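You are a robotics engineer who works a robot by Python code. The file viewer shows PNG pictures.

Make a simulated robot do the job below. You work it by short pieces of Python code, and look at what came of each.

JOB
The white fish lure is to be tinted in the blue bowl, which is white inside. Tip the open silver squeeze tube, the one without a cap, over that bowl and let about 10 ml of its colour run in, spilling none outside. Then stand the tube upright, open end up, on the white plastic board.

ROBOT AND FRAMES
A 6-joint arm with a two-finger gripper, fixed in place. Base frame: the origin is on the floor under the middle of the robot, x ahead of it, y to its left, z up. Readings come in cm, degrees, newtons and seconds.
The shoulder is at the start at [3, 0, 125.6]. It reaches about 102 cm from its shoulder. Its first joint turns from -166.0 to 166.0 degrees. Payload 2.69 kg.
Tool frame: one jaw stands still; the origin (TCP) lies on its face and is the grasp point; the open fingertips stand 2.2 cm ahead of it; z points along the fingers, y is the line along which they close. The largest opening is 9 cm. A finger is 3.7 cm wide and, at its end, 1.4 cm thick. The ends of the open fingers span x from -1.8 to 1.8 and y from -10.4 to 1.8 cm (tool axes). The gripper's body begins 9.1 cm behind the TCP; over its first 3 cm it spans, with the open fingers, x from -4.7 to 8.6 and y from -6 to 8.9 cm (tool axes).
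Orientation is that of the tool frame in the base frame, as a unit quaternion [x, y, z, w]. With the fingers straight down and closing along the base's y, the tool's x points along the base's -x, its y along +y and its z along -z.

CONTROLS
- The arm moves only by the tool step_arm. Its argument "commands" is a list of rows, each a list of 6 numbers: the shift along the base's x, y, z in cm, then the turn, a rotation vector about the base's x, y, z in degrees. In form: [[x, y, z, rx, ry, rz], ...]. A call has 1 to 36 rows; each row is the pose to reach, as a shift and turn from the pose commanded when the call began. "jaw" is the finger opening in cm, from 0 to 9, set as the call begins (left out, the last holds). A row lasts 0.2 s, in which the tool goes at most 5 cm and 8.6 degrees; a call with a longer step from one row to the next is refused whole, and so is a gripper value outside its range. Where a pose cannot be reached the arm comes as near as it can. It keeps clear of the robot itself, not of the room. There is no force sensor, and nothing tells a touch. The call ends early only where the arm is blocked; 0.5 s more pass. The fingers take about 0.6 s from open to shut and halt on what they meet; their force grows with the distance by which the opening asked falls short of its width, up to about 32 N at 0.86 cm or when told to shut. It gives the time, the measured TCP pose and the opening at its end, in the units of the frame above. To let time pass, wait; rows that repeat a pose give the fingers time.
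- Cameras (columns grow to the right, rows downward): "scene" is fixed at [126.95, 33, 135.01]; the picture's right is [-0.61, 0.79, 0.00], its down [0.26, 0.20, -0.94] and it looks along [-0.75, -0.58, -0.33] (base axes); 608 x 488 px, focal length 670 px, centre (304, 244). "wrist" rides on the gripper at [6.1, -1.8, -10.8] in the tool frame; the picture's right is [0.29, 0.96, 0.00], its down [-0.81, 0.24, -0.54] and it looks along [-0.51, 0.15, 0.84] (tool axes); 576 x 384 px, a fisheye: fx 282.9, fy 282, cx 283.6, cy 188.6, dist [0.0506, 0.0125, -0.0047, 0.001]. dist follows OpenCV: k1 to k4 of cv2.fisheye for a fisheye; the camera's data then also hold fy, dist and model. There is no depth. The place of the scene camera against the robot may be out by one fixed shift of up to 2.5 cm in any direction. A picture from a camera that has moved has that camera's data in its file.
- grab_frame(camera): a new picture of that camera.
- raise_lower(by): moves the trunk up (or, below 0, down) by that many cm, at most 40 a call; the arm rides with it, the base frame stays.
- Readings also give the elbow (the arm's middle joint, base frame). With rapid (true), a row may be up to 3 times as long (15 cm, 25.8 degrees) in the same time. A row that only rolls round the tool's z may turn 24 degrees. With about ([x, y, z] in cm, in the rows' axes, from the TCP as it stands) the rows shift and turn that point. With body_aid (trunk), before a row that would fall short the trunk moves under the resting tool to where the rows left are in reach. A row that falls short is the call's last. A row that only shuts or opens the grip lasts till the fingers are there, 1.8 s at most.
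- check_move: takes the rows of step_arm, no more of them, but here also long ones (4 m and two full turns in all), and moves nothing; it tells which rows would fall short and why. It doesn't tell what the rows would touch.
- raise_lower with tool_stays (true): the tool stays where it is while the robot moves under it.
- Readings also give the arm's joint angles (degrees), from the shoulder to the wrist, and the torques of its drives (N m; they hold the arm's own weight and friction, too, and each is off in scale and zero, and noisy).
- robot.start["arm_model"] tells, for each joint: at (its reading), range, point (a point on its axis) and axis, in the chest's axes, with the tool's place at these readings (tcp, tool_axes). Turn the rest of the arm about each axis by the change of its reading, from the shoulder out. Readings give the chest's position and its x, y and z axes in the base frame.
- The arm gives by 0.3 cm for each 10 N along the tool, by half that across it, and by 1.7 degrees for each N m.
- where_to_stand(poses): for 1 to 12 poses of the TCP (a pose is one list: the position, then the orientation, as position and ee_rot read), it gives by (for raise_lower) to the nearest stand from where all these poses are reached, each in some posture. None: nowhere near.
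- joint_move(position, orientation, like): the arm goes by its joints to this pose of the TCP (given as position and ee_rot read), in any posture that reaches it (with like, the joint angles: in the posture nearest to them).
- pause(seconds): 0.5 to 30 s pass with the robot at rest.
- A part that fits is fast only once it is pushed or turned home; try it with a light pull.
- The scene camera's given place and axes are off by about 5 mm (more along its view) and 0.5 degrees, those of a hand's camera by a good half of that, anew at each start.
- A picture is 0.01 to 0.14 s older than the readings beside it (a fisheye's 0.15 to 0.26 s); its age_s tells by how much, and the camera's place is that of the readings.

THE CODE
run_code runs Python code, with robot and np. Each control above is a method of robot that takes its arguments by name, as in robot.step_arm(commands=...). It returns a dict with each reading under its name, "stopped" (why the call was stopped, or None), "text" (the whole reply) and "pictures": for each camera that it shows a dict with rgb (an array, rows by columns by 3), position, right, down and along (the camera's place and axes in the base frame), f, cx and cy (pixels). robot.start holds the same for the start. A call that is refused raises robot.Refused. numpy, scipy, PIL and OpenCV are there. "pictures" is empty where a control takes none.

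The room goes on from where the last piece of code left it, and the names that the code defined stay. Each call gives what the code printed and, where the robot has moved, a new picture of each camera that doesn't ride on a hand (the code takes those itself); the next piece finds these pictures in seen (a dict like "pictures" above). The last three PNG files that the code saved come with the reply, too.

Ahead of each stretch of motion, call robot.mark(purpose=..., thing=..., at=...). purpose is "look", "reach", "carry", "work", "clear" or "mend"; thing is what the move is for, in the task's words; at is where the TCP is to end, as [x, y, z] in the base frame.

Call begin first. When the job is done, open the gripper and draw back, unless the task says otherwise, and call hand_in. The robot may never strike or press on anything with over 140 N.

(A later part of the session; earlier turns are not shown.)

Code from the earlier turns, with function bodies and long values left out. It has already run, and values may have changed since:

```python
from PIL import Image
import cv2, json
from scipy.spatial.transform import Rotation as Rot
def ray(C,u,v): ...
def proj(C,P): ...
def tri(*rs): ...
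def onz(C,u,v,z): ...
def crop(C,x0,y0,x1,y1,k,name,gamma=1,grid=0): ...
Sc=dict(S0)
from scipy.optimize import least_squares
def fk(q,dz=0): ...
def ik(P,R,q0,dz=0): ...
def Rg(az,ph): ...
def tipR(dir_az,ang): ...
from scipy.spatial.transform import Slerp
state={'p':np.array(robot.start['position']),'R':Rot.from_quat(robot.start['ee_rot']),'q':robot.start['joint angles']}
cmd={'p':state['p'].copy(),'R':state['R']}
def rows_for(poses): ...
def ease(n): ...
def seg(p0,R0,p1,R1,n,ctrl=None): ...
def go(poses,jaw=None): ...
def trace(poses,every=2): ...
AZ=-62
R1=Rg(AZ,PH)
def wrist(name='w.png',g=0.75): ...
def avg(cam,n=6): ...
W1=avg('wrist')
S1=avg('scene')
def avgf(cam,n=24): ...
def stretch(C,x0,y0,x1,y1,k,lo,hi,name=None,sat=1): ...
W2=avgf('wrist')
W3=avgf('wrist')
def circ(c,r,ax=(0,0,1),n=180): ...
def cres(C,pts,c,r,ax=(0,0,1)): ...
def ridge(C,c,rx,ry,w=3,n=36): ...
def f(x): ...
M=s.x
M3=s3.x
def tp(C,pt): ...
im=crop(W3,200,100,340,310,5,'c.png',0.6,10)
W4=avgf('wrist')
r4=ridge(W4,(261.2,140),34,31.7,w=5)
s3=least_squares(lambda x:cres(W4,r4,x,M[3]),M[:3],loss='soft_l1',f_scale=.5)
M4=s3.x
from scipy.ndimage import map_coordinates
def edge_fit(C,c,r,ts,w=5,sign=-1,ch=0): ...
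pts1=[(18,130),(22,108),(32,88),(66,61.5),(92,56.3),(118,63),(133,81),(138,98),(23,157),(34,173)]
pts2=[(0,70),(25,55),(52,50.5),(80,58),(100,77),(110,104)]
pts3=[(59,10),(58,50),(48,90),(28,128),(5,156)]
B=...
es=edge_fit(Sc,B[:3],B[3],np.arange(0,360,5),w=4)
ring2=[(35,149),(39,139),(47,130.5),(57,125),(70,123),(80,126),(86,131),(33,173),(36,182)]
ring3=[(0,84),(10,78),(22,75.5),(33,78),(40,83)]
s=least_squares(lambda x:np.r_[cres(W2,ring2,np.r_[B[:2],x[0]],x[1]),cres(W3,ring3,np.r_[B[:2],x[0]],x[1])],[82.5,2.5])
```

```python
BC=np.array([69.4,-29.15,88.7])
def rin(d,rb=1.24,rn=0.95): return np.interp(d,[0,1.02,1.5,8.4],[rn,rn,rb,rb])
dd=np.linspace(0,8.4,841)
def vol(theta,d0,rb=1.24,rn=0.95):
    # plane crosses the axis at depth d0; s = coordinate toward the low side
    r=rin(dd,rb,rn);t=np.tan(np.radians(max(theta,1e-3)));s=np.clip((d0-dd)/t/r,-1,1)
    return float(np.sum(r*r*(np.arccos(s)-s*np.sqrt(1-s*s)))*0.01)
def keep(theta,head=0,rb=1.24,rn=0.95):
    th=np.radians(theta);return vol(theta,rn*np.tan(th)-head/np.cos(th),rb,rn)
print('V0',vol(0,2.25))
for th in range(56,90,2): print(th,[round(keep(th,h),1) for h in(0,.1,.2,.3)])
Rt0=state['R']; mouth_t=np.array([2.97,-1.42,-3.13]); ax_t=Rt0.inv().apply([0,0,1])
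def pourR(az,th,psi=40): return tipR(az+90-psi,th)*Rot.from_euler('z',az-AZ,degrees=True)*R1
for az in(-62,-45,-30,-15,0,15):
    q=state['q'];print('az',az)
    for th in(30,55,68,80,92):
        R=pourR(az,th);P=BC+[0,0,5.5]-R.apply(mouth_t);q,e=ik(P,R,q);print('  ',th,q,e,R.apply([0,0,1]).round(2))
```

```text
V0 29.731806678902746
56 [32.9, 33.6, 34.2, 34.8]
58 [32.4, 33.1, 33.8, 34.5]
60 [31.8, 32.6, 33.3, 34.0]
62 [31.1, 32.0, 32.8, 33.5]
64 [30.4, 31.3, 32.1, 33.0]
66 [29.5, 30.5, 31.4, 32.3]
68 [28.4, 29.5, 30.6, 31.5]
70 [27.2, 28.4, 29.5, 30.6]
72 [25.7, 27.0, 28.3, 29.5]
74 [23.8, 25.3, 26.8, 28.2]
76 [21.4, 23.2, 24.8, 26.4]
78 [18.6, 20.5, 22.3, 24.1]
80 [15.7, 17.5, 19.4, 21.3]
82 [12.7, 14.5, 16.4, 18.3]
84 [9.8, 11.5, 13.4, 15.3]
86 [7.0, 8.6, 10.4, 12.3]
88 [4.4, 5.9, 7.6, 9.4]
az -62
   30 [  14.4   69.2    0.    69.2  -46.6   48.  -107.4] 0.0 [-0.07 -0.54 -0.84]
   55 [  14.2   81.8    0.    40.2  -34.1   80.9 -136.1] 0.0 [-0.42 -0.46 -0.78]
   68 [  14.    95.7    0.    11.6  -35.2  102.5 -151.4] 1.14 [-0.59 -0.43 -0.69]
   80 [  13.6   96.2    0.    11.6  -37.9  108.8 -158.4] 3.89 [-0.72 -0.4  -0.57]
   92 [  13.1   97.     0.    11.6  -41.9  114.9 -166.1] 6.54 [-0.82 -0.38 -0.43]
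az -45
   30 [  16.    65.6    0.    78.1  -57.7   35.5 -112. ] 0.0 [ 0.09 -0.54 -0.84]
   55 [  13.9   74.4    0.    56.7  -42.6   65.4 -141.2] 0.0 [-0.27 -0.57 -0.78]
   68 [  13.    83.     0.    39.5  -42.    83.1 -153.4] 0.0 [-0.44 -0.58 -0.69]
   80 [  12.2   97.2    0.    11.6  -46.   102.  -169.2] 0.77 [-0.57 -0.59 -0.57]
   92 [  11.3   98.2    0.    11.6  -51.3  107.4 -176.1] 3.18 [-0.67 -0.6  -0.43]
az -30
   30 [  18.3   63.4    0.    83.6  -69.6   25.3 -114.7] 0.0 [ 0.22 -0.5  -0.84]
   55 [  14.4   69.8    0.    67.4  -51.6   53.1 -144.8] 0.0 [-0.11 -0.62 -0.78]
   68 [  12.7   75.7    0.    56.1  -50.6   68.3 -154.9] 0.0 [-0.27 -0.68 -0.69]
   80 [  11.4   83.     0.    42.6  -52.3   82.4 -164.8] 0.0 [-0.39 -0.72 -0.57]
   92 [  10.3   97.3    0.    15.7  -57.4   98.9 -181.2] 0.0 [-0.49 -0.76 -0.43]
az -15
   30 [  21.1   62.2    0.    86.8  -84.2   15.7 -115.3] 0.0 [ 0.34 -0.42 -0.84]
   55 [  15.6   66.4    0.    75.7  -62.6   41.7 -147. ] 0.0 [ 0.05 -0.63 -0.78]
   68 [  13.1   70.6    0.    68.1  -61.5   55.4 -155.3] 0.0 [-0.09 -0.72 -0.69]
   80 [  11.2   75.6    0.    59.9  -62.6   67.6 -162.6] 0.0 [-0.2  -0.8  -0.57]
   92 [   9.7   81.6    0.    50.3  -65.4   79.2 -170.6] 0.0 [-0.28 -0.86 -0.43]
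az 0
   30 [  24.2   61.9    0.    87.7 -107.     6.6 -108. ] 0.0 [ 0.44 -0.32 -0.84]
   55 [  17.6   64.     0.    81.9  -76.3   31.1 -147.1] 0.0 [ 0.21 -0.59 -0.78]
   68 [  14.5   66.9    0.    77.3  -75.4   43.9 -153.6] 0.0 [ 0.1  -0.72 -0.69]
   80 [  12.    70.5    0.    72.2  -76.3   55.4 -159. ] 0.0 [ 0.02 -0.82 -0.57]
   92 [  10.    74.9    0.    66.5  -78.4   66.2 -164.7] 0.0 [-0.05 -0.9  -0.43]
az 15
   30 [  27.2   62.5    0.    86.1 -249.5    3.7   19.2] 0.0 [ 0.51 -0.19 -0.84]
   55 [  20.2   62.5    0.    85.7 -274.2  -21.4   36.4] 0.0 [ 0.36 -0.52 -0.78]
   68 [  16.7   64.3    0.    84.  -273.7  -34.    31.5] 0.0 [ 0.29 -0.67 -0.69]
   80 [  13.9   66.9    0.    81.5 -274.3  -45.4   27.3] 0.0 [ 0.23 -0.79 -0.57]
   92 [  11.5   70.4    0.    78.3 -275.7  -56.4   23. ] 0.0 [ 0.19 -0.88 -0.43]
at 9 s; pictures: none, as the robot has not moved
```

```python
def box(x,y,z,n=5): return np.array([[a,b,c] for a in np.linspace(*x,n) for b in np.linspace(*y,n) for c in np.linspace(*z,n*2)])
hand=np.vstack([box((-2.2,2.2),(0,1.9),(-3,2.2)),box((-2,2),(0,3),(-9,-3)),box((-2.3,2.3),(-4.3,-2.3),(-2,2.4)),box((-2,2),(-6,-3),(-9,-2)),box((-4.7,8.6),(-6,8.9),(-15,-9.1)),box((-4.5,4.5),(-4.5,4.5),(-28,-15))])
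tube=np.vstack([circ(mouth_t-ax_t*d,1.05 if d<1 else 1.33,ax_t,16) for d in np.linspace(0,8.6,10)])
def clear(P,R):
    out=[]
    for cl in(hand,tube):
        w=P+R.apply(cl);rr=np.hypot(*(w[:,:2]-BC[:2]).T);z=w[:,2]
        wall=np.array([[7.5,88.7],[7.2,87],[6.4,85.3],[5.2,83.9],[3.4,82.8],[0,84.5]]);wl=np.vstack([np.linspace(wall[i],wall[i+1],8) for i in range(5)])
        out.append(round(float(np.min(np.hypot(rr[:,None]-wl[:,0],z[:,None]-wl[:,1]))),1))
    return out
def camAt(P,R):
    C=dict(W4);Rr=R*Rt0.inv();C['position']=P+Rr.apply(W4['position']-p_grasp)
    for k in('right','down','along'):C[k]=Rr.apply(W4[k])
    return C
p_grasp=state['p'].copy()
AZP=-10;PSI=35
dirv=np.array([np.cos(np.radians(AZP+90-PSI)),np.sin(np.radians(AZP+90-PSI)),0])
def mouthAt(th): return BC+dirv*0.6+[0,0,np.interp(th,[45,65,80,90],[8.0,5.8,4.6,4.2])]
def pourPose(th):
    R=pourR(AZP,th,PSI);return mouthAt(th)-R.apply(mouth_t),R
for th in(45,55,65,72,80,88):
    P,R=pourPose(th);print(th,P.round(1),clear(P,R),proj(camAt(P,R),[69.4,-29.15,83]).round())
m0=cmd['p']+cmd['R'].apply(mouth_t);m3=mouthAt(50);Re=pourR(AZP,50,PSI)
m1=m0+[0,0,11.5];m2=m3+[-6,-3,4.5]
sl=Slerp([0,1],Rot.concatenate([cmd['R'],Re]));N=24;path=[]
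for t in ease(N):
    m=(1-t)**3*m0+3*(1-t)**2*t*m1+3*(1-t)*t*t*m2+t**3*m3
    u=np.clip((t-0.1)/0.9,0,1);u=0.5*u+0.5*(3*u*u-2*u**3);R=sl(min(u,1));path.append((m-R.apply(mouth_t),R))
q=state['q']
for P,R in path:
    q,e=ik(P,R,q);print(P.round(1),round(np.degrees(np.arccos(R.apply(ax_t)[2]))),clear(P,R),q,e)
print(robot.check_move(commands=rows_for(path+[pourPose(t) for t in(55,62,70,78,86)]))['text'])
```

```text
45 [ 67.8 -32.1  94.4] [3.8, 2.7] [[157.  97.]]
55 [ 67.5 -32.3  94. ] [2.9, 1.9] [[144.  71.]]
65 [ 67.4 -32.5  93.7] [2.0, 1.3] [[133.  47.]]
72 [ 67.3 -32.5  93.7] [1.5, 1.4] [[126.  29.]]
80 [ 67.3 -32.5  93.6] [1.2, 1.8] [[119.   9.]]
88 [ 67.4 -32.4  93.9] [1.6, 2.7] [[112. -13.]]
[ 53.6 -37.8  86.4] 0 [4.5, 7.8] [  28.2   64.5    0.   105.9 -139.5   37.3   -8.8] 0.0
[ 53.6 -37.7  87.3] 0 [4.5, 7.7] [  28.1   63.3    0.   106.6 -139.    36.9   -9.4] 0.0
[ 53.8 -37.7  88.3] 0 [4.5, 7.6] [  28.    62.     0.   107.2 -138.3   36.5  -10.2] 0.0
[ 53.9 -37.6  89.3] 1 [4.5, 7.4] [  27.9   60.7    0.   107.7 -137.3   35.8  -12. ] 0.0
[ 54.1 -37.5  90.3] 2 [4.6, 7.2] [  27.7   59.3    0.   108.1 -136.    34.9  -15.3] 0.0
[ 54.4 -37.4  91.3] 4 [4.8, 7.1] [  27.4   58.     0.   108.4 -134.3   33.9  -19.4] 0.0
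[ 54.7 -37.2  92.2] 6 [5.0, 6.8] [  27.1   56.8    0.   108.4 -132.2   32.9  -24.5] 0.0
[ 55.2 -37.   93.1] 9 [5.0, 6.6] [  26.7   55.7    0.   108.1 -129.6   31.8  -30.5] 0.0
[ 55.7 -36.8  93.9] 12 [4.7, 6.4] [  26.1   54.9    0.   107.6 -126.5   30.7  -37.4] 0.0
[ 56.3 -36.5  94.5] 15 [4.5, 6.1] [  25.6   54.2    0.   106.8 -122.9   29.7  -45.2] 0.0
[ 57.1 -36.2  95.1] 19 [4.3, 5.8] [  24.9   53.8    0.   105.8 -118.8   28.9  -53.7] 0.0
[ 57.9 -35.9  95.5] 22 [4.0, 5.4] [  24.2   53.6    0.   104.4 -114.2   28.3  -62.8] 0.0
[ 58.7 -35.6  95.9] 26 [3.7, 5.0] [  23.4   53.7    0.   102.9 -109.5   27.9  -72.2] 0.0
[ 59.7 -35.2  96.1] 29 [3.4, 4.5] [  22.6   53.9    0.   101.1 -104.6   27.7  -81.5] 0.0
[ 60.6 -34.9  96.2] 33 [3.1, 4.0] [ 21.8  54.4   0.   99.2 -99.9  27.9 -90.6] 0.0
[ 61.6 -34.5  96.2] 36 [2.7, 3.5] [ 21.   55.1   0.   97.2 -95.5  28.2 -99.1] 0.0
[ 62.6 -34.1  96.1] 39 [2.4, 3.0] [  20.2   55.9    0.    95.1  -91.6   28.7 -106.8] 0.0
[ 63.5 -33.8  95.9] 42 [2.2, 2.6] [  19.5   56.9    0.    93.1  -88.1   29.3 -113.7] 0.0
[ 64.4 -33.5  95.7] 44 [2.2, 2.2] [  18.8   57.8    0.    91.   -85.1   29.9 -119.6] 0.0
[ 65.3 -33.1  95.4] 46 [2.3, 2.0] [  18.2   58.8    0.    89.1  -82.6   30.6 -124.5] 0.0
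[ 66.  -32.9  95.1] 47 [2.6, 1.9] [  17.7   59.8    0.    87.3  -80.5   31.2 -128.6] 0.0
[ 66.6 -32.6  94.8] 48 [2.9, 2.0] [  17.2   60.7    0.    85.7  -78.9   31.7 -131.8] 0.0
[ 67.2 -32.4  94.5] 49 [3.2, 2.2] [  16.9   61.5    0.    84.3  -77.6   32.2 -134.3] 0.0
[ 67.6 -32.2  94.2] 50 [3.4, 2.3] [  16.6   62.2    0.    83.2  -76.6   32.5 -136.1] 0.0
every row is in reach
at 9 s; pictures: scene
```

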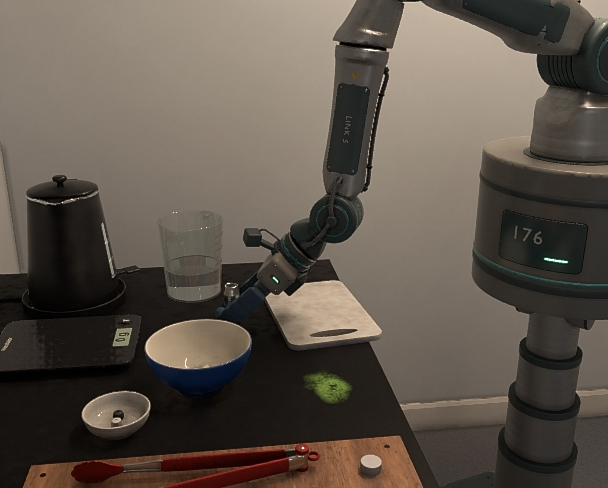

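```python
def mouthAt(th): return BC+dirv*0.8+[0,0,np.interp(th,[40,65,80,90],[8.8,6.2,5.0,4.5])]-np.array([-0.3,0.2,0.3])*np.array([1,1,0])
m3=mouthAt(40);Re=pourR(AZP,40,PSI)
m1=m0+[0,0,11.5];m2=m3+[-6,-3,3.5]
sl=Slerp([0,1],Rot.concatenate([cmd['R'],Re]));N=24;path=[]
for t in ease(N):
    m=(1-t)**3*m0+3*(1-t)**2*t*m1+3*(1-t)*t*t*m2+t**3*m3
    u=np.clip((t-0.1)/0.9,0,1);u=0.7*u+0.3*(3*u*u-2*u**3);R=sl(min(u,1));path.append((m-R.apply(mouth_t),R))
print(np.min([clear(*p) for p in path],0), max(np.degrees((path[i+1][1]*path[i][1].inv()).magnitude()) for i in range(N-1)))
trace(path,6)
robot.mark(purpose='carry',thing='open silver squeeze tube',at=path[-1][0].round(1).tolist())
r=go(path,jaw=1.75)
def look(n=16):
    Wc=avgf('wrist',n); Sx=avgf('scene',8); crop(Wc,0,0,576,384,2.5,'w.png',0.85,20)
    crop(Wc,190,80,330,220,7,'c.png',0.7,10); crop(Sx,135,250,315,405,6,'d.png',0.7,10)
    print('tilt',np.degrees(np.arccos(state['R'].apply(ax_t)[2])).round(2),'mouth',(state['p']+state['R'].apply(mouth_t)).round(2))
    return Wc,Sx
W5,S5=look(); st5=dict(state)
```

```text
[2.9 2.6] 4.296120956505599
0 [ 53.6 -37.8  86.4] [  28.2   64.5    0.   105.9 -139.5   37.3   -8.8] 0.0
6 [ 54.8 -37.2  92.3] [  27.5   56.6    0.   108.7 -134.7   32.6  -23. ] 0.0
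12 [ 59.3 -35.4  96. ] [  24.6   53.     0.   104.  -119.3   25.   -61. ] 0.0
18 [ 65.1 -33.2  96. ] [  20.8   56.1    0.    93.3  -92.7   22.1 -107.7] 0.0
23 [ 68.4 -32.   94.9] [  18.8   59.6    0.    86.1  -79.    23.1 -129.8] 0.0
t: 14.6
position: [68.23, -31.94, 95.15]
ee_rot: [0.95, 0.026, 0.155, 0.271]
grip_width: 2.26
joint angles: [18.9, 58.3, 0.0, 88.0, -80.8, 22.6, -128.0]
joint torques: [1.73, -31.76, 0.48, -8.12, -0.45, 0.32, 0.06]
elbow: [37.68, -11.69, 143.18]
joints allow a turn about the tool's z of: [300.0, -40.0]
trunk travel left (down, up): [-32.5, 21.5]
chest position: [0.44, -0.17, 125.63]
chest axes: [[1.0, 0.0, -0.0038], [0.0, 1.0, 0.0012], [0.0038, -0.0012, 1.0]]
err [-0.12  0.04  0.25] [0.27 0.08 0.19] stopped None
tilt 39.84 mouth [ 70.14 -28.75  97.76]
at 15 s; pictures: scene, w.png, c.png, d.png
```

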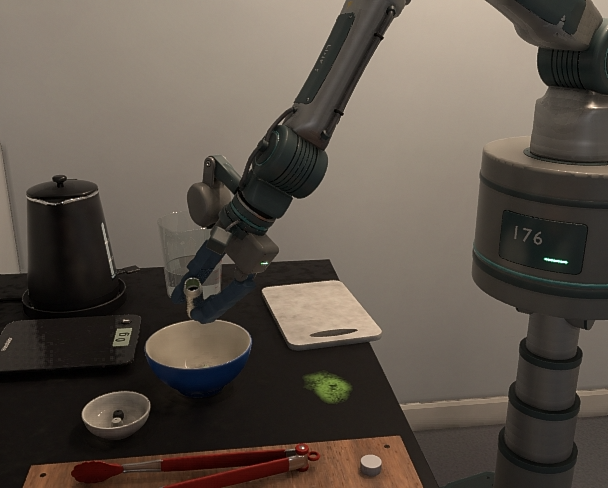

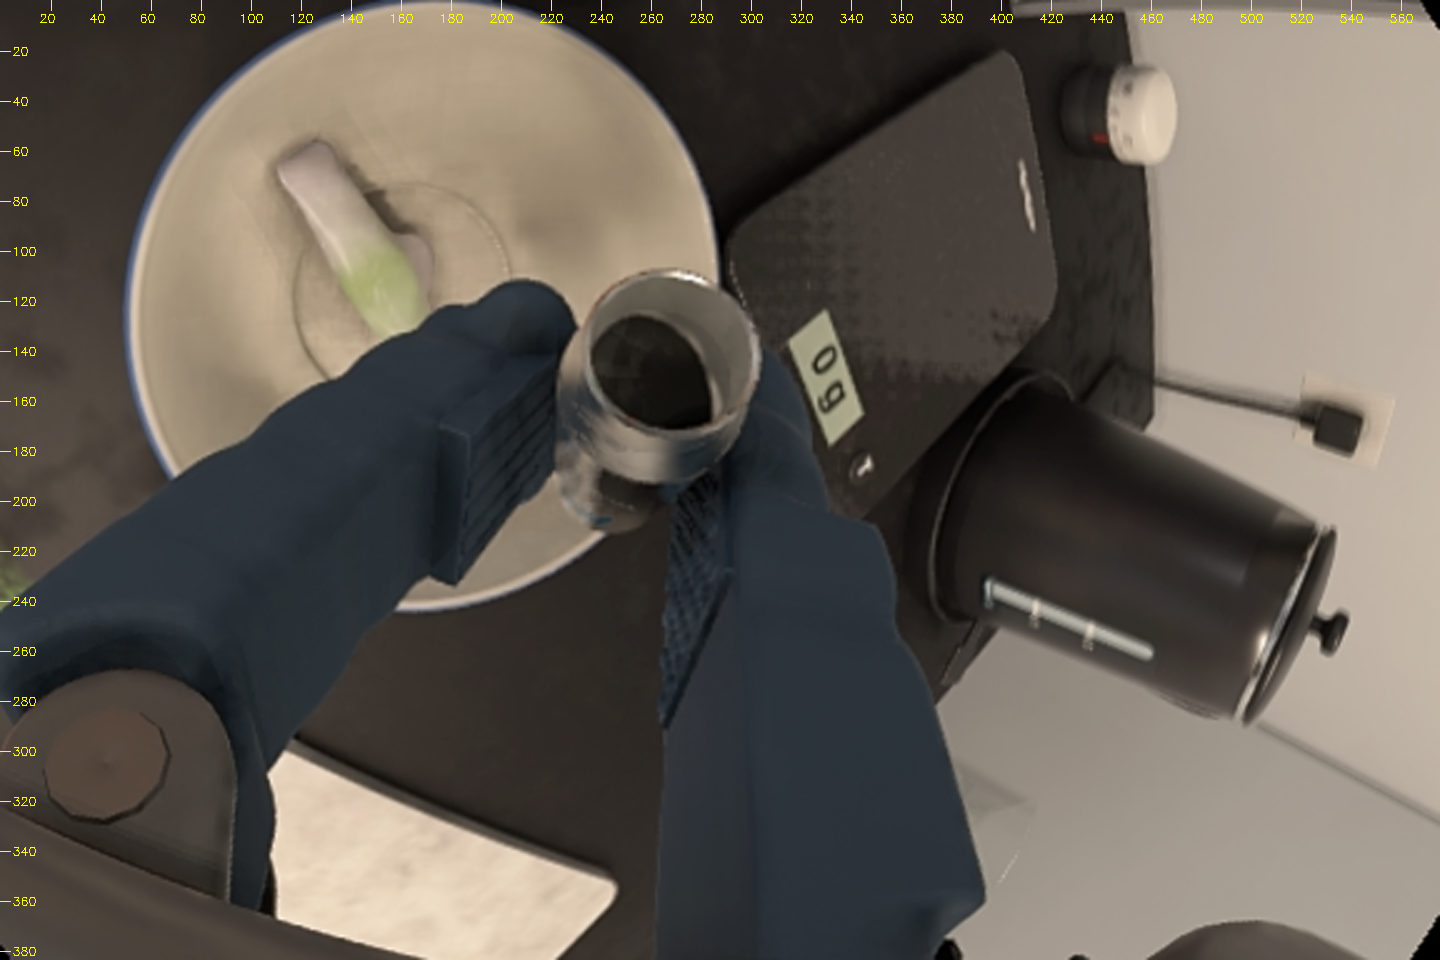

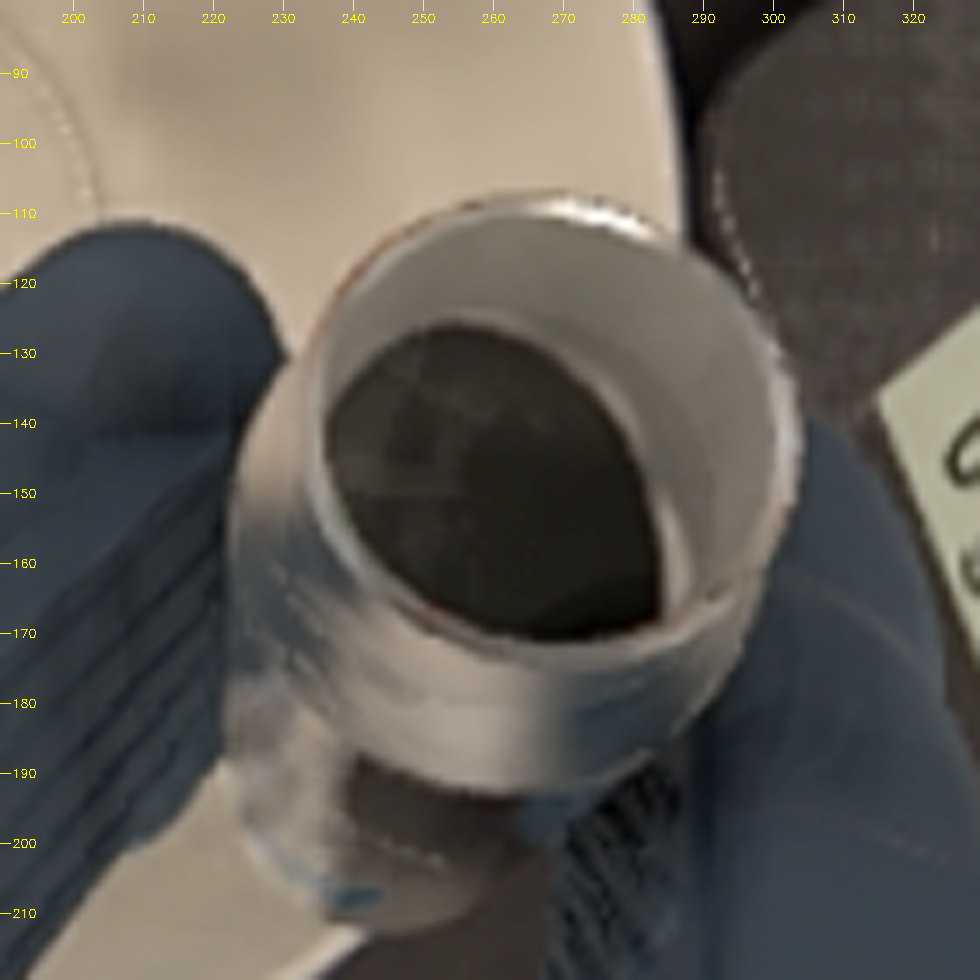

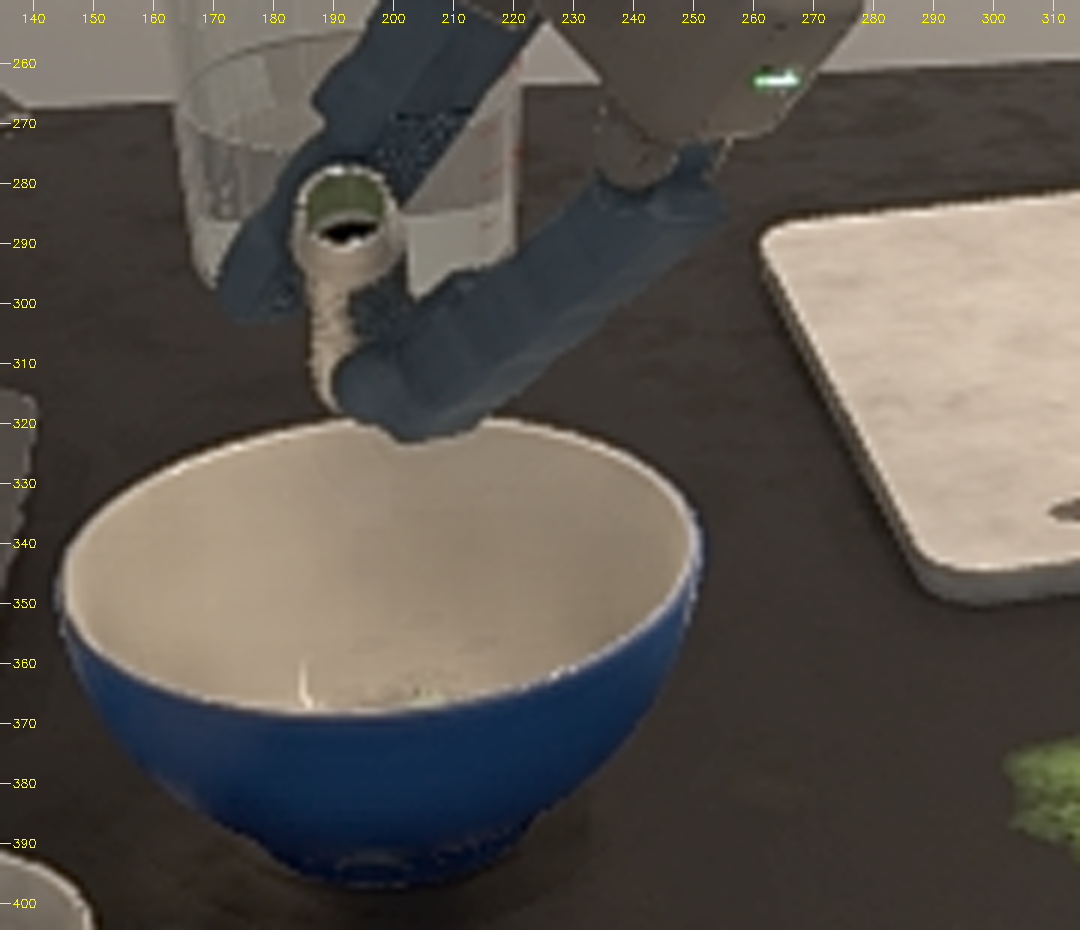

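```python
def radial_edge(C,c,ts,r0,r1,sign=1,thr=4):
    g=C['f32'].mean(2);out=[]
    for t in np.radians(ts):
        s=np.arange(r0,r1,0.1);x=c[0]+s*np.cos(t);y=c[1]+s*np.sin(t);v=map_coordinates(g,[y,x],order=3);d=np.gradient(v)*10*sign
        idx=np.where(d>thr)[0]
        if len(idx)==0: continue
        i=idx[0]
        while i+1<len(d) and d[i+1]>d[i]: i+=1
        out.append((x[i],y[i]))
    return out
crop(W5,215,100,310,220,9,'c.png',0.6,5)
outer5=[(233,140),(232.5,150)]
# rim: outer edge against the bowl / dark background
e5=radial_edge(W5,(258,150),np.arange(-165,35,8),5,35); print(np.round(e5,1).tolist())
im=crop(W5,215,100,310,220,9,'c.png',0.6,5)
def draw(im,pts,col,x0=215,y0=100,k=9,rad=2):
    for u,v in pts: cv2.circle(im,(int((u-x0+.5)*k),int((v-y0+.5)*k)),rad,col,-1)
draw(im,e5,(255,0,0))
Mw=st5['p']+st5['R'].apply(mouth_t);aw=st5['R'].apply(ax_t)
for d,rr in((0,1.0),(1.47,1.32),(8.5,1.3)): draw(im,proj(W5,circ(Mw-aw*d,rr,aw,60)),(0,255,0))
Image.fromarray(im).save('c.png')
im=crop(W4,215,100,310,220,9,'d.png',0.6,5)
for d,rr in((0,1.0),(1.47,1.32),(8.5,1.3)): draw(im,proj(W4,circ(M4-[0,0,d],rr,[0,0,1],60)),(0,255,0))
Image.fromarray(im).save('d.png')
```

```text
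[[244.4, 146.4], [244.5, 144.3], [245.1, 142.3], [245.5, 139.9], [246.7, 137.9], [247.9, 135.6], [255.3, 144.7], [256.0, 144.3], [253.3, 125.7], [257.5, 139.6], [258.8, 140.4], [263.2, 127.6], [266.2, 128.7], [268.9, 130.3], [265.4, 140.2], [273.5, 134.5], [275.6, 136.7], [277.3, 139.3], [279.3, 141.8], [280.3, 144.8], [281.6, 147.9], [282.7, 151.3], [284.2, 155.1], [284.4, 159.1], [284.6, 163.5]]
at 15 s; pictures: c.png, d.png
```

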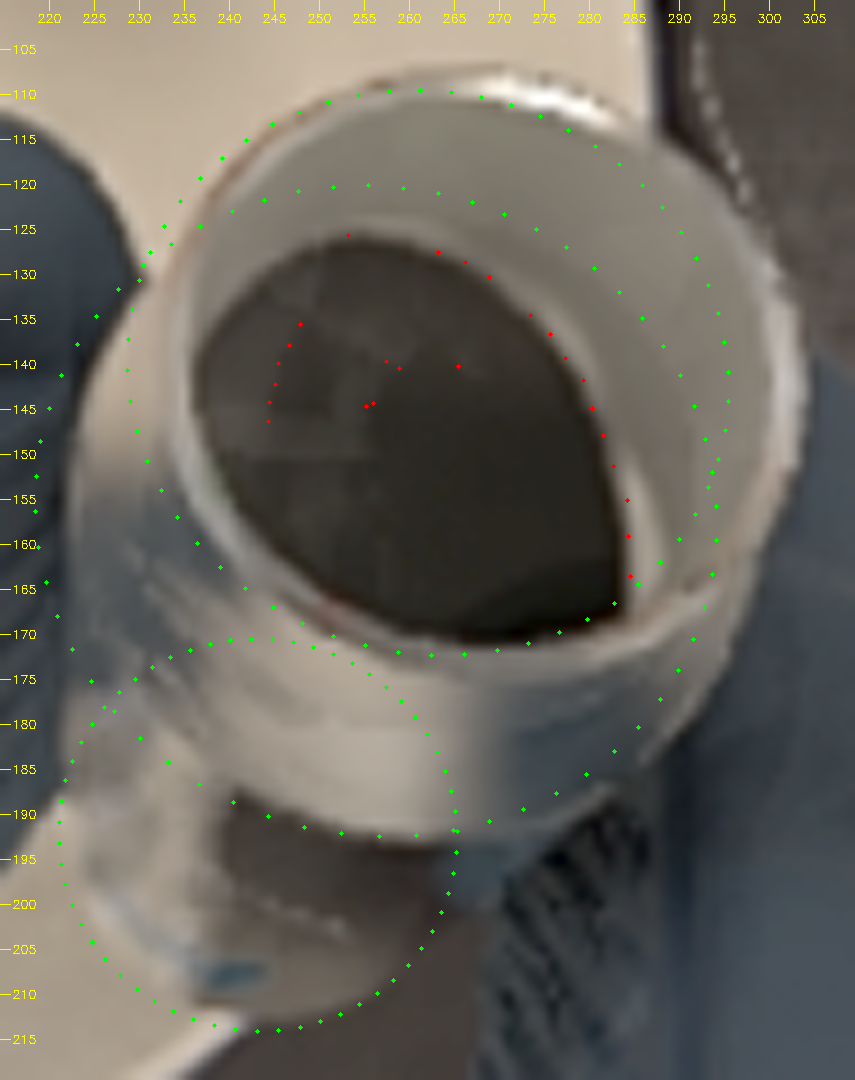

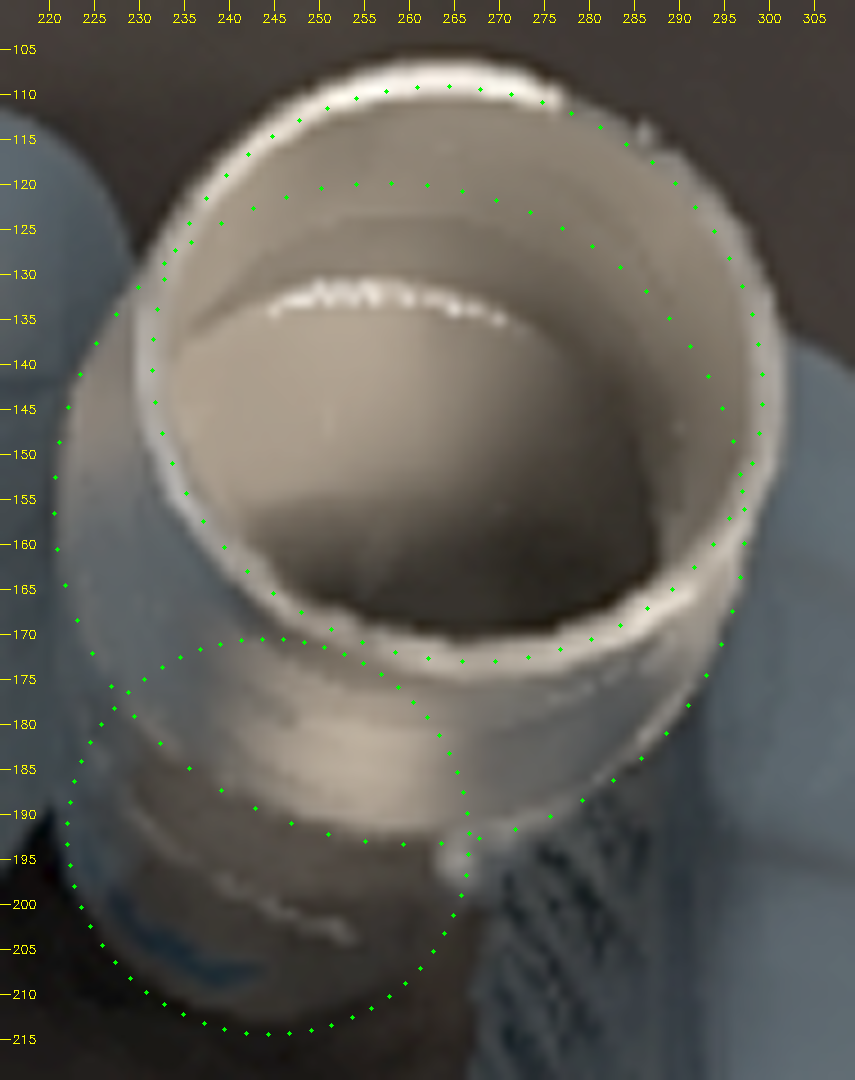

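```python
def camM(C): return np.array([C['right'],C['down'],C['along']])
def dark_edge(C,c,ts,r0=3,r1=45):
    g=C['f32'].mean(2);out=[]
    for t in np.radians(ts):
        s=np.arange(r0,r1,0.1);x=c[0]+s*np.cos(t);y=c[1]+s*np.sin(t);v=map_coordinates(g,[y,x],order=3);d=np.gradient(v)*10
        idx=np.where(v>45)[0]
        if len(idx)==0: continue
        i=idx[0];a=max(i-15,0);i=a+d[a:i+15].argmax();out.append((x[i],y[i]))
    return np.array(out)
near=dark_edge(W5,(260,150),np.arange(48,196,6)); liq5=dark_edge(W5,(260,150),np.arange(-152,32,6))
rimmid=[(302,140),(301.5,147),(299,157),(270,109.3),(275,110),(280,112),(289,167),(280,171),(270,172.6),(234.5,140),(235,150)]
foot5=[(221.8,192),(223.5,200),(228,206),(235,211),(243,212.6),(252,211.5)]
sh5=[(222.2,155),(223.5,143),(227,135),(240,187),(246,190.5),(253,192.5),(260,193),(284,187),(291,178)]
def tubefit(x):
    c=x[:3];a=Rot.from_rotvec([x[3],x[4],0]).apply(aw0);return c,a
aw0=aw.copy()
def f(x):
    c,a=tubefit(x)
    return np.r_[cres(W5,near,c,x[5],a),cres(W5,rimmid,c,1.008,a),cres(W5,foot5,c-a*7.99,1.27,a),cres(W5,sh5,c-a*x[6],x[7],a)*.5]
s=least_squares(f,np.r_[Mw,0,0,0.95,1.47,1.31]);c5,a5=tubefit(s.x);print(s.x.round(3),np.std(s.fun),'axis change',np.degrees(np.arccos(a5@aw)).round(2),'tilt',np.degrees(np.arccos(a5[2])))
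c_cam=camM(W5)@(c5-W5['position']);a_cam=camM(W5)@a5;print(c_cam,a_cam)
def tube_in(C): 
    Mx=np.linalg.inv(camM(C));a=Mx@a_cam;return C['position']+Mx@c_cam,a/np.linalg.norm(a)
def plane_pts(C,pts,d0):
    c,a=tube_in(C);z=(c-a*d0)[2];out=[]
    for u,v in pts:
        o,d=ray(C,u,v);P=o+d*(z-o[2])/d[2];dep=(c-P)@a;out.append((dep,np.linalg.norm(P-(c-a*dep))))
    return np.array(out)
for d0 in(1.9,2.0,2.1,2.2,2.3,2.4):
    print(d0,plane_pts(W5,liq5[::3],d0).round(2).T)
```

```text
[ 70.191 -28.822  97.948   0.021   0.003   0.973   1.481   1.333] 0.3350400181834704 axis change 1.06 tilt 39.098930896218775
[-0.44159471 -1.43529908  8.17485731] [ 0.22215583 -0.19255741 -0.95585418]
1.9 [[1.15 1.11 1.12 1.21 1.35 1.51 1.67 1.85 2.02 2.23 2.43]
 [0.99 0.98 0.98 0.97 0.96 0.98 0.98 1.   0.99 1.04 1.05]]
2.0 [[1.24 1.19 1.2  1.29 1.44 1.59 1.76 1.93 2.11 2.32 2.53]
 [1.   1.   1.01 1.01 1.   1.02 1.02 1.04 1.02 1.07 1.07]]
2.1 [[1.32 1.27 1.28 1.37 1.52 1.68 1.85 2.02 2.2  2.41 2.62]
 [1.01 1.02 1.04 1.04 1.04 1.06 1.06 1.07 1.06 1.1  1.09]]
2.2 [[1.4  1.35 1.36 1.46 1.6  1.76 1.94 2.11 2.29 2.5  2.72]
 [1.02 1.04 1.07 1.08 1.08 1.1  1.1  1.11 1.09 1.13 1.12]]
2.3 [[1.48 1.44 1.45 1.54 1.69 1.85 2.02 2.2  2.38 2.6  2.81]
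 [1.04 1.06 1.1  1.11 1.12 1.13 1.14 1.15 1.13 1.16 1.14]]
2.4 [[1.56 1.52 1.53 1.62 1.77 1.93 2.11 2.29 2.47 2.69 2.9 ]
 [1.05 1.09 1.13 1.15 1.15 1.17 1.18 1.19 1.17 1.19 1.17]]
at 15 s; pictures: none, as the robot has not moved
```

```python
def tipto(t0,t1,n,hold=0):
    ps=[pourPose(t0+(t1-t0)*t) for t in ease(n)]; ps+= [ps[-1]]*hold
    print('clear',np.min([clear(*p) for p in ps],0)); return ps
ps=tipto(40,62,9,2)
robot.mark(purpose='work',thing='open silver squeeze tube',at=ps[-1][0].round(1).tolist())
r=go(ps); W6,S6=look(); st6=dict(state)
c,a=tube_in(W6);print(c.round(2),np.degrees(np.arccos(a[2])))
```

```text
clear [2.8 1.9]
t: 17.8
position: [67.7, -32.41, 94.48]
ee_rot: [0.916, 0.082, 0.02, 0.393]
grip_width: 2.26
joint angles: [13.8, 65.2, 0.0, 78.8, -74.6, 44.1, -143.4]
joint torques: [1.8, -33.61, 0.38, -7.48, -0.84, 0.72, 0.03]
elbow: [40.51, -9.15, 139.35]
joints allow a turn about the tool's z of: [310.0, -20.0]
trunk travel left (down, up): [-32.5, 21.5]
chest position: [0.47, -0.14, 125.63]
chest axes: [[1.0, 0.0, -0.004], [0.0, 1.0, 0.0011], [0.004, -0.0011, 1.0]]
err [-0.15  0.07  0.32] [ 0.02  0.1  -0.04] stopped None
tilt 62.03 mouth [ 70.12 -28.71  95.53]
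[ 70.1  -28.82  95.52] 61.32641239510405
at 19 s; pictures: scene, w.png, c.png, d.png
```

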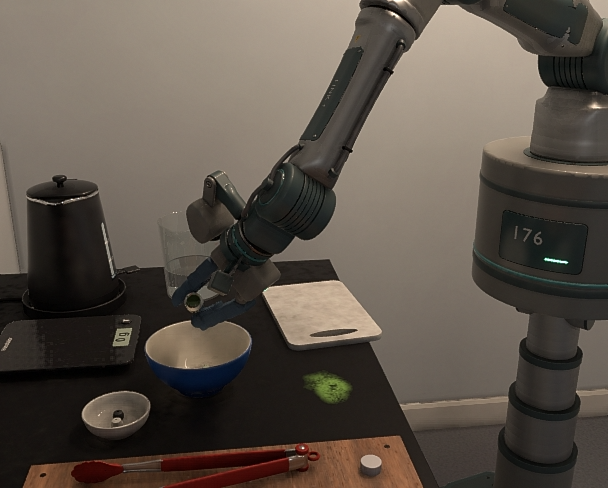

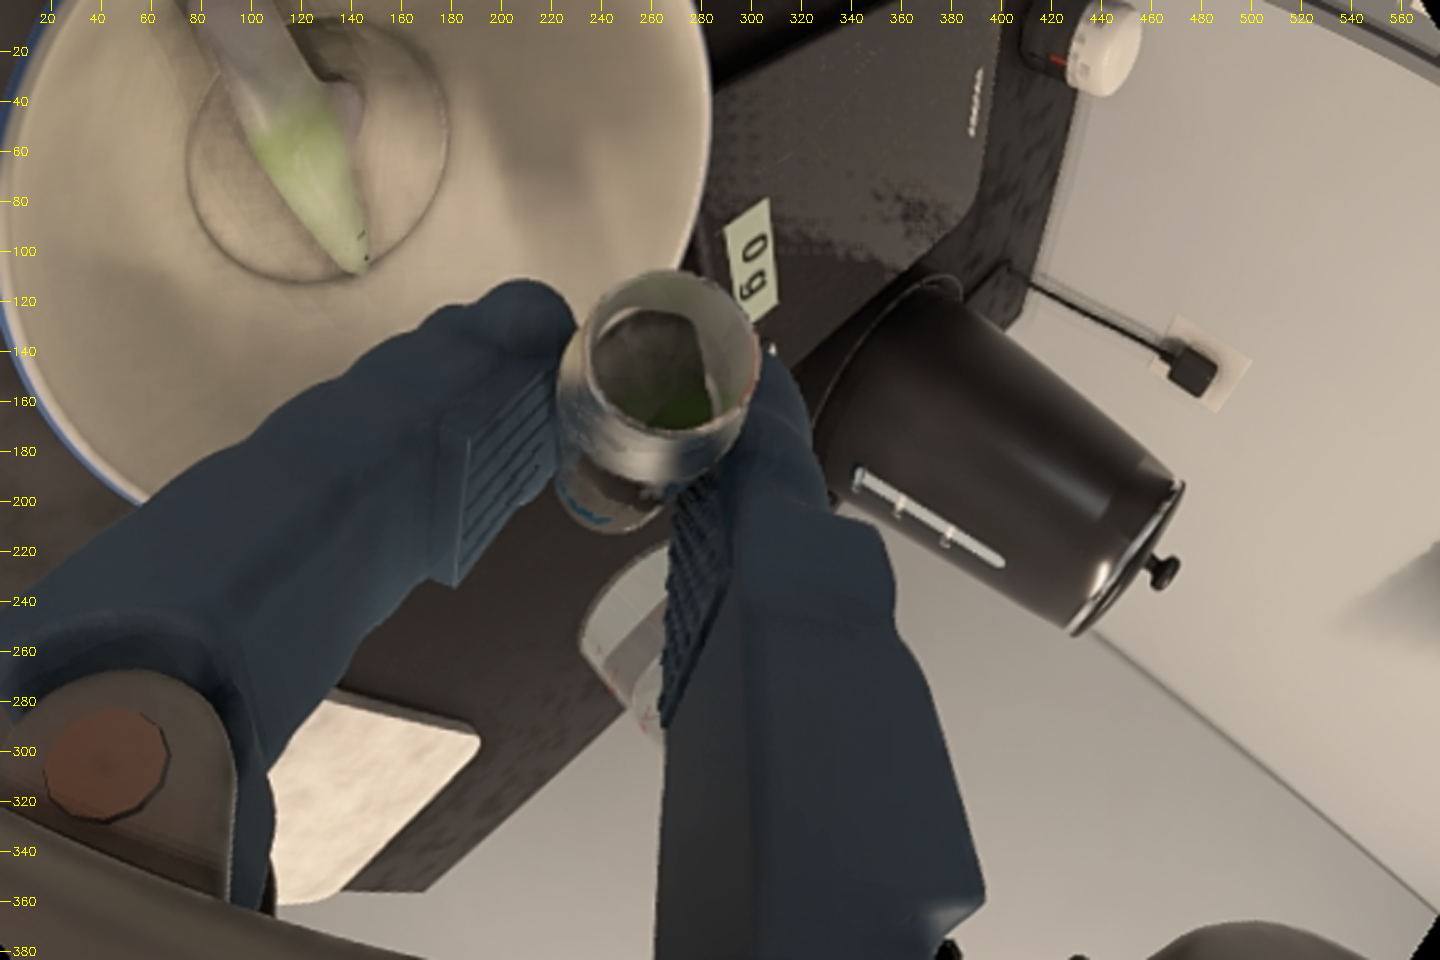

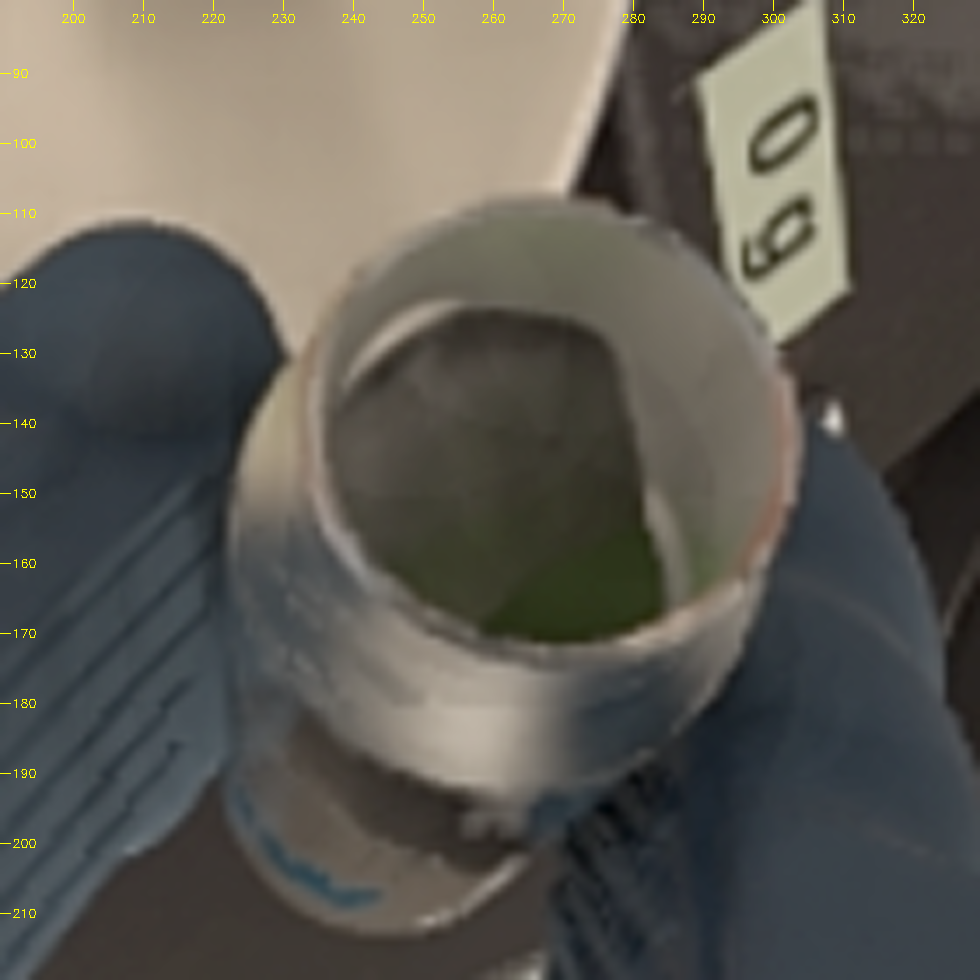

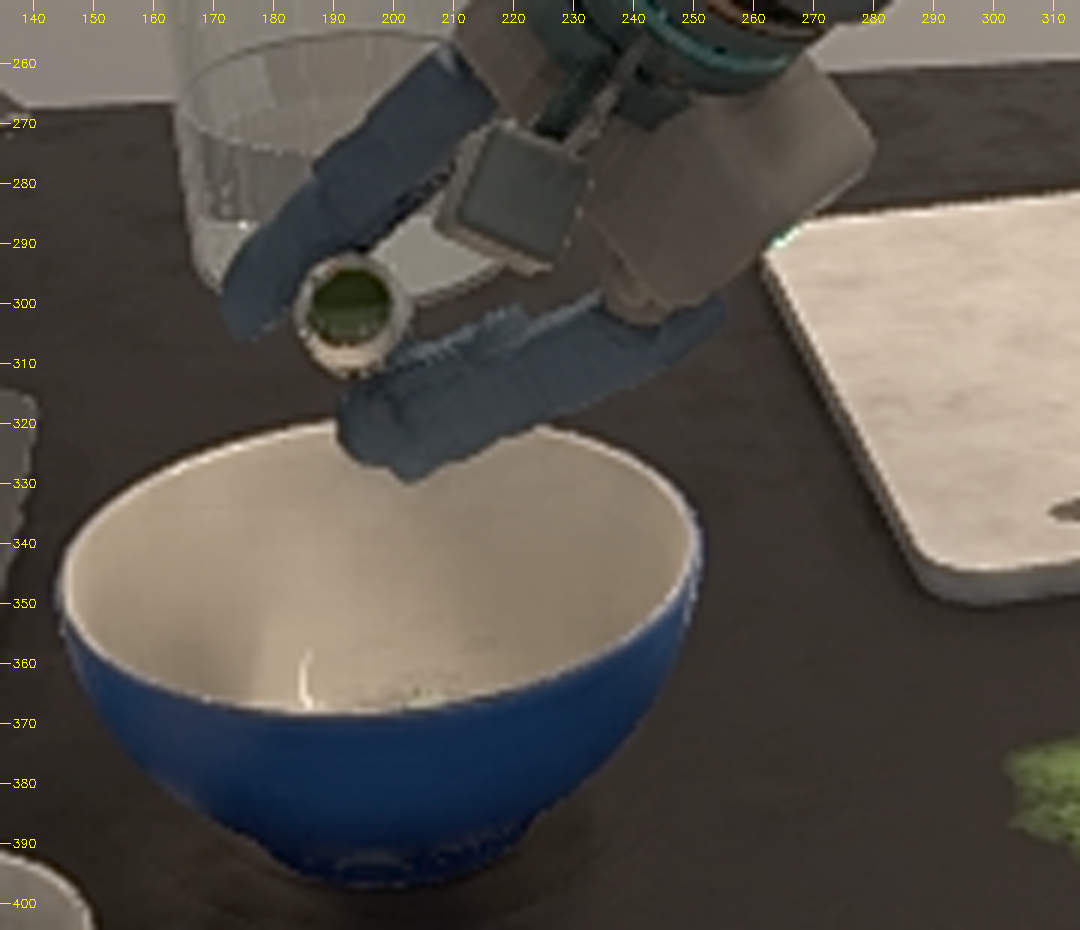

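```python
def liq_edge(C,d0,rb=1.22,rn=0.96):
    c,a=tube_in(C);low=-np.array([0,0,1.])+a*a[2];low/=np.linalg.norm(low);side=np.cross(a,low);t=np.tan(np.arccos(a[2]));out=[]
    for ph in np.linspace(0,2*np.pi,90):
        d=d0
        for _ in range(30): d=0.5*d+0.5*(d0-np.interp(d,[0,1.02,1.6,8.4],[rn,rn,rb,rb])*np.cos(ph)*t)
        rr=np.interp(d,[0,1.02,1.6,8.4],[rn,rn,rb,rb]);out.append(c-a*d+rr*(np.cos(ph)*low+np.sin(ph)*side))
    return np.array(out)
def overlay(C,d0s,name,lo=10,hi=140):
    im=stretch(C,222,100,312,185,11,lo,hi,sat=1.5);c,a=tube_in(C);raw=im.copy()
    draw(im,proj(C,circ(c,0.97,a,60)),(0,255,255),222,100,11,1);draw(im,proj(C,circ(c-a*1.02,0.96,a,60)),(0,255,255),222,100,11,1)
    for d0,col in zip(d0s,[(255,0,0),(255,255,0),(255,0,255)]): draw(im,proj(C,liq_edge(C,d0)),col,222,100,11,2)
    Image.fromarray(np.hstack([raw,im])).resize((1700,803)).save(name)
overlay(W6,[1.8,2.3],'c.png');overlay(W5,[1.8,2.3],'d.png')
stretch(S6,175,285,215,325,20,10,150,'e.png',sat=1.5);None
```

```text
at 19 s; pictures: c.png, d.png, e.png
```

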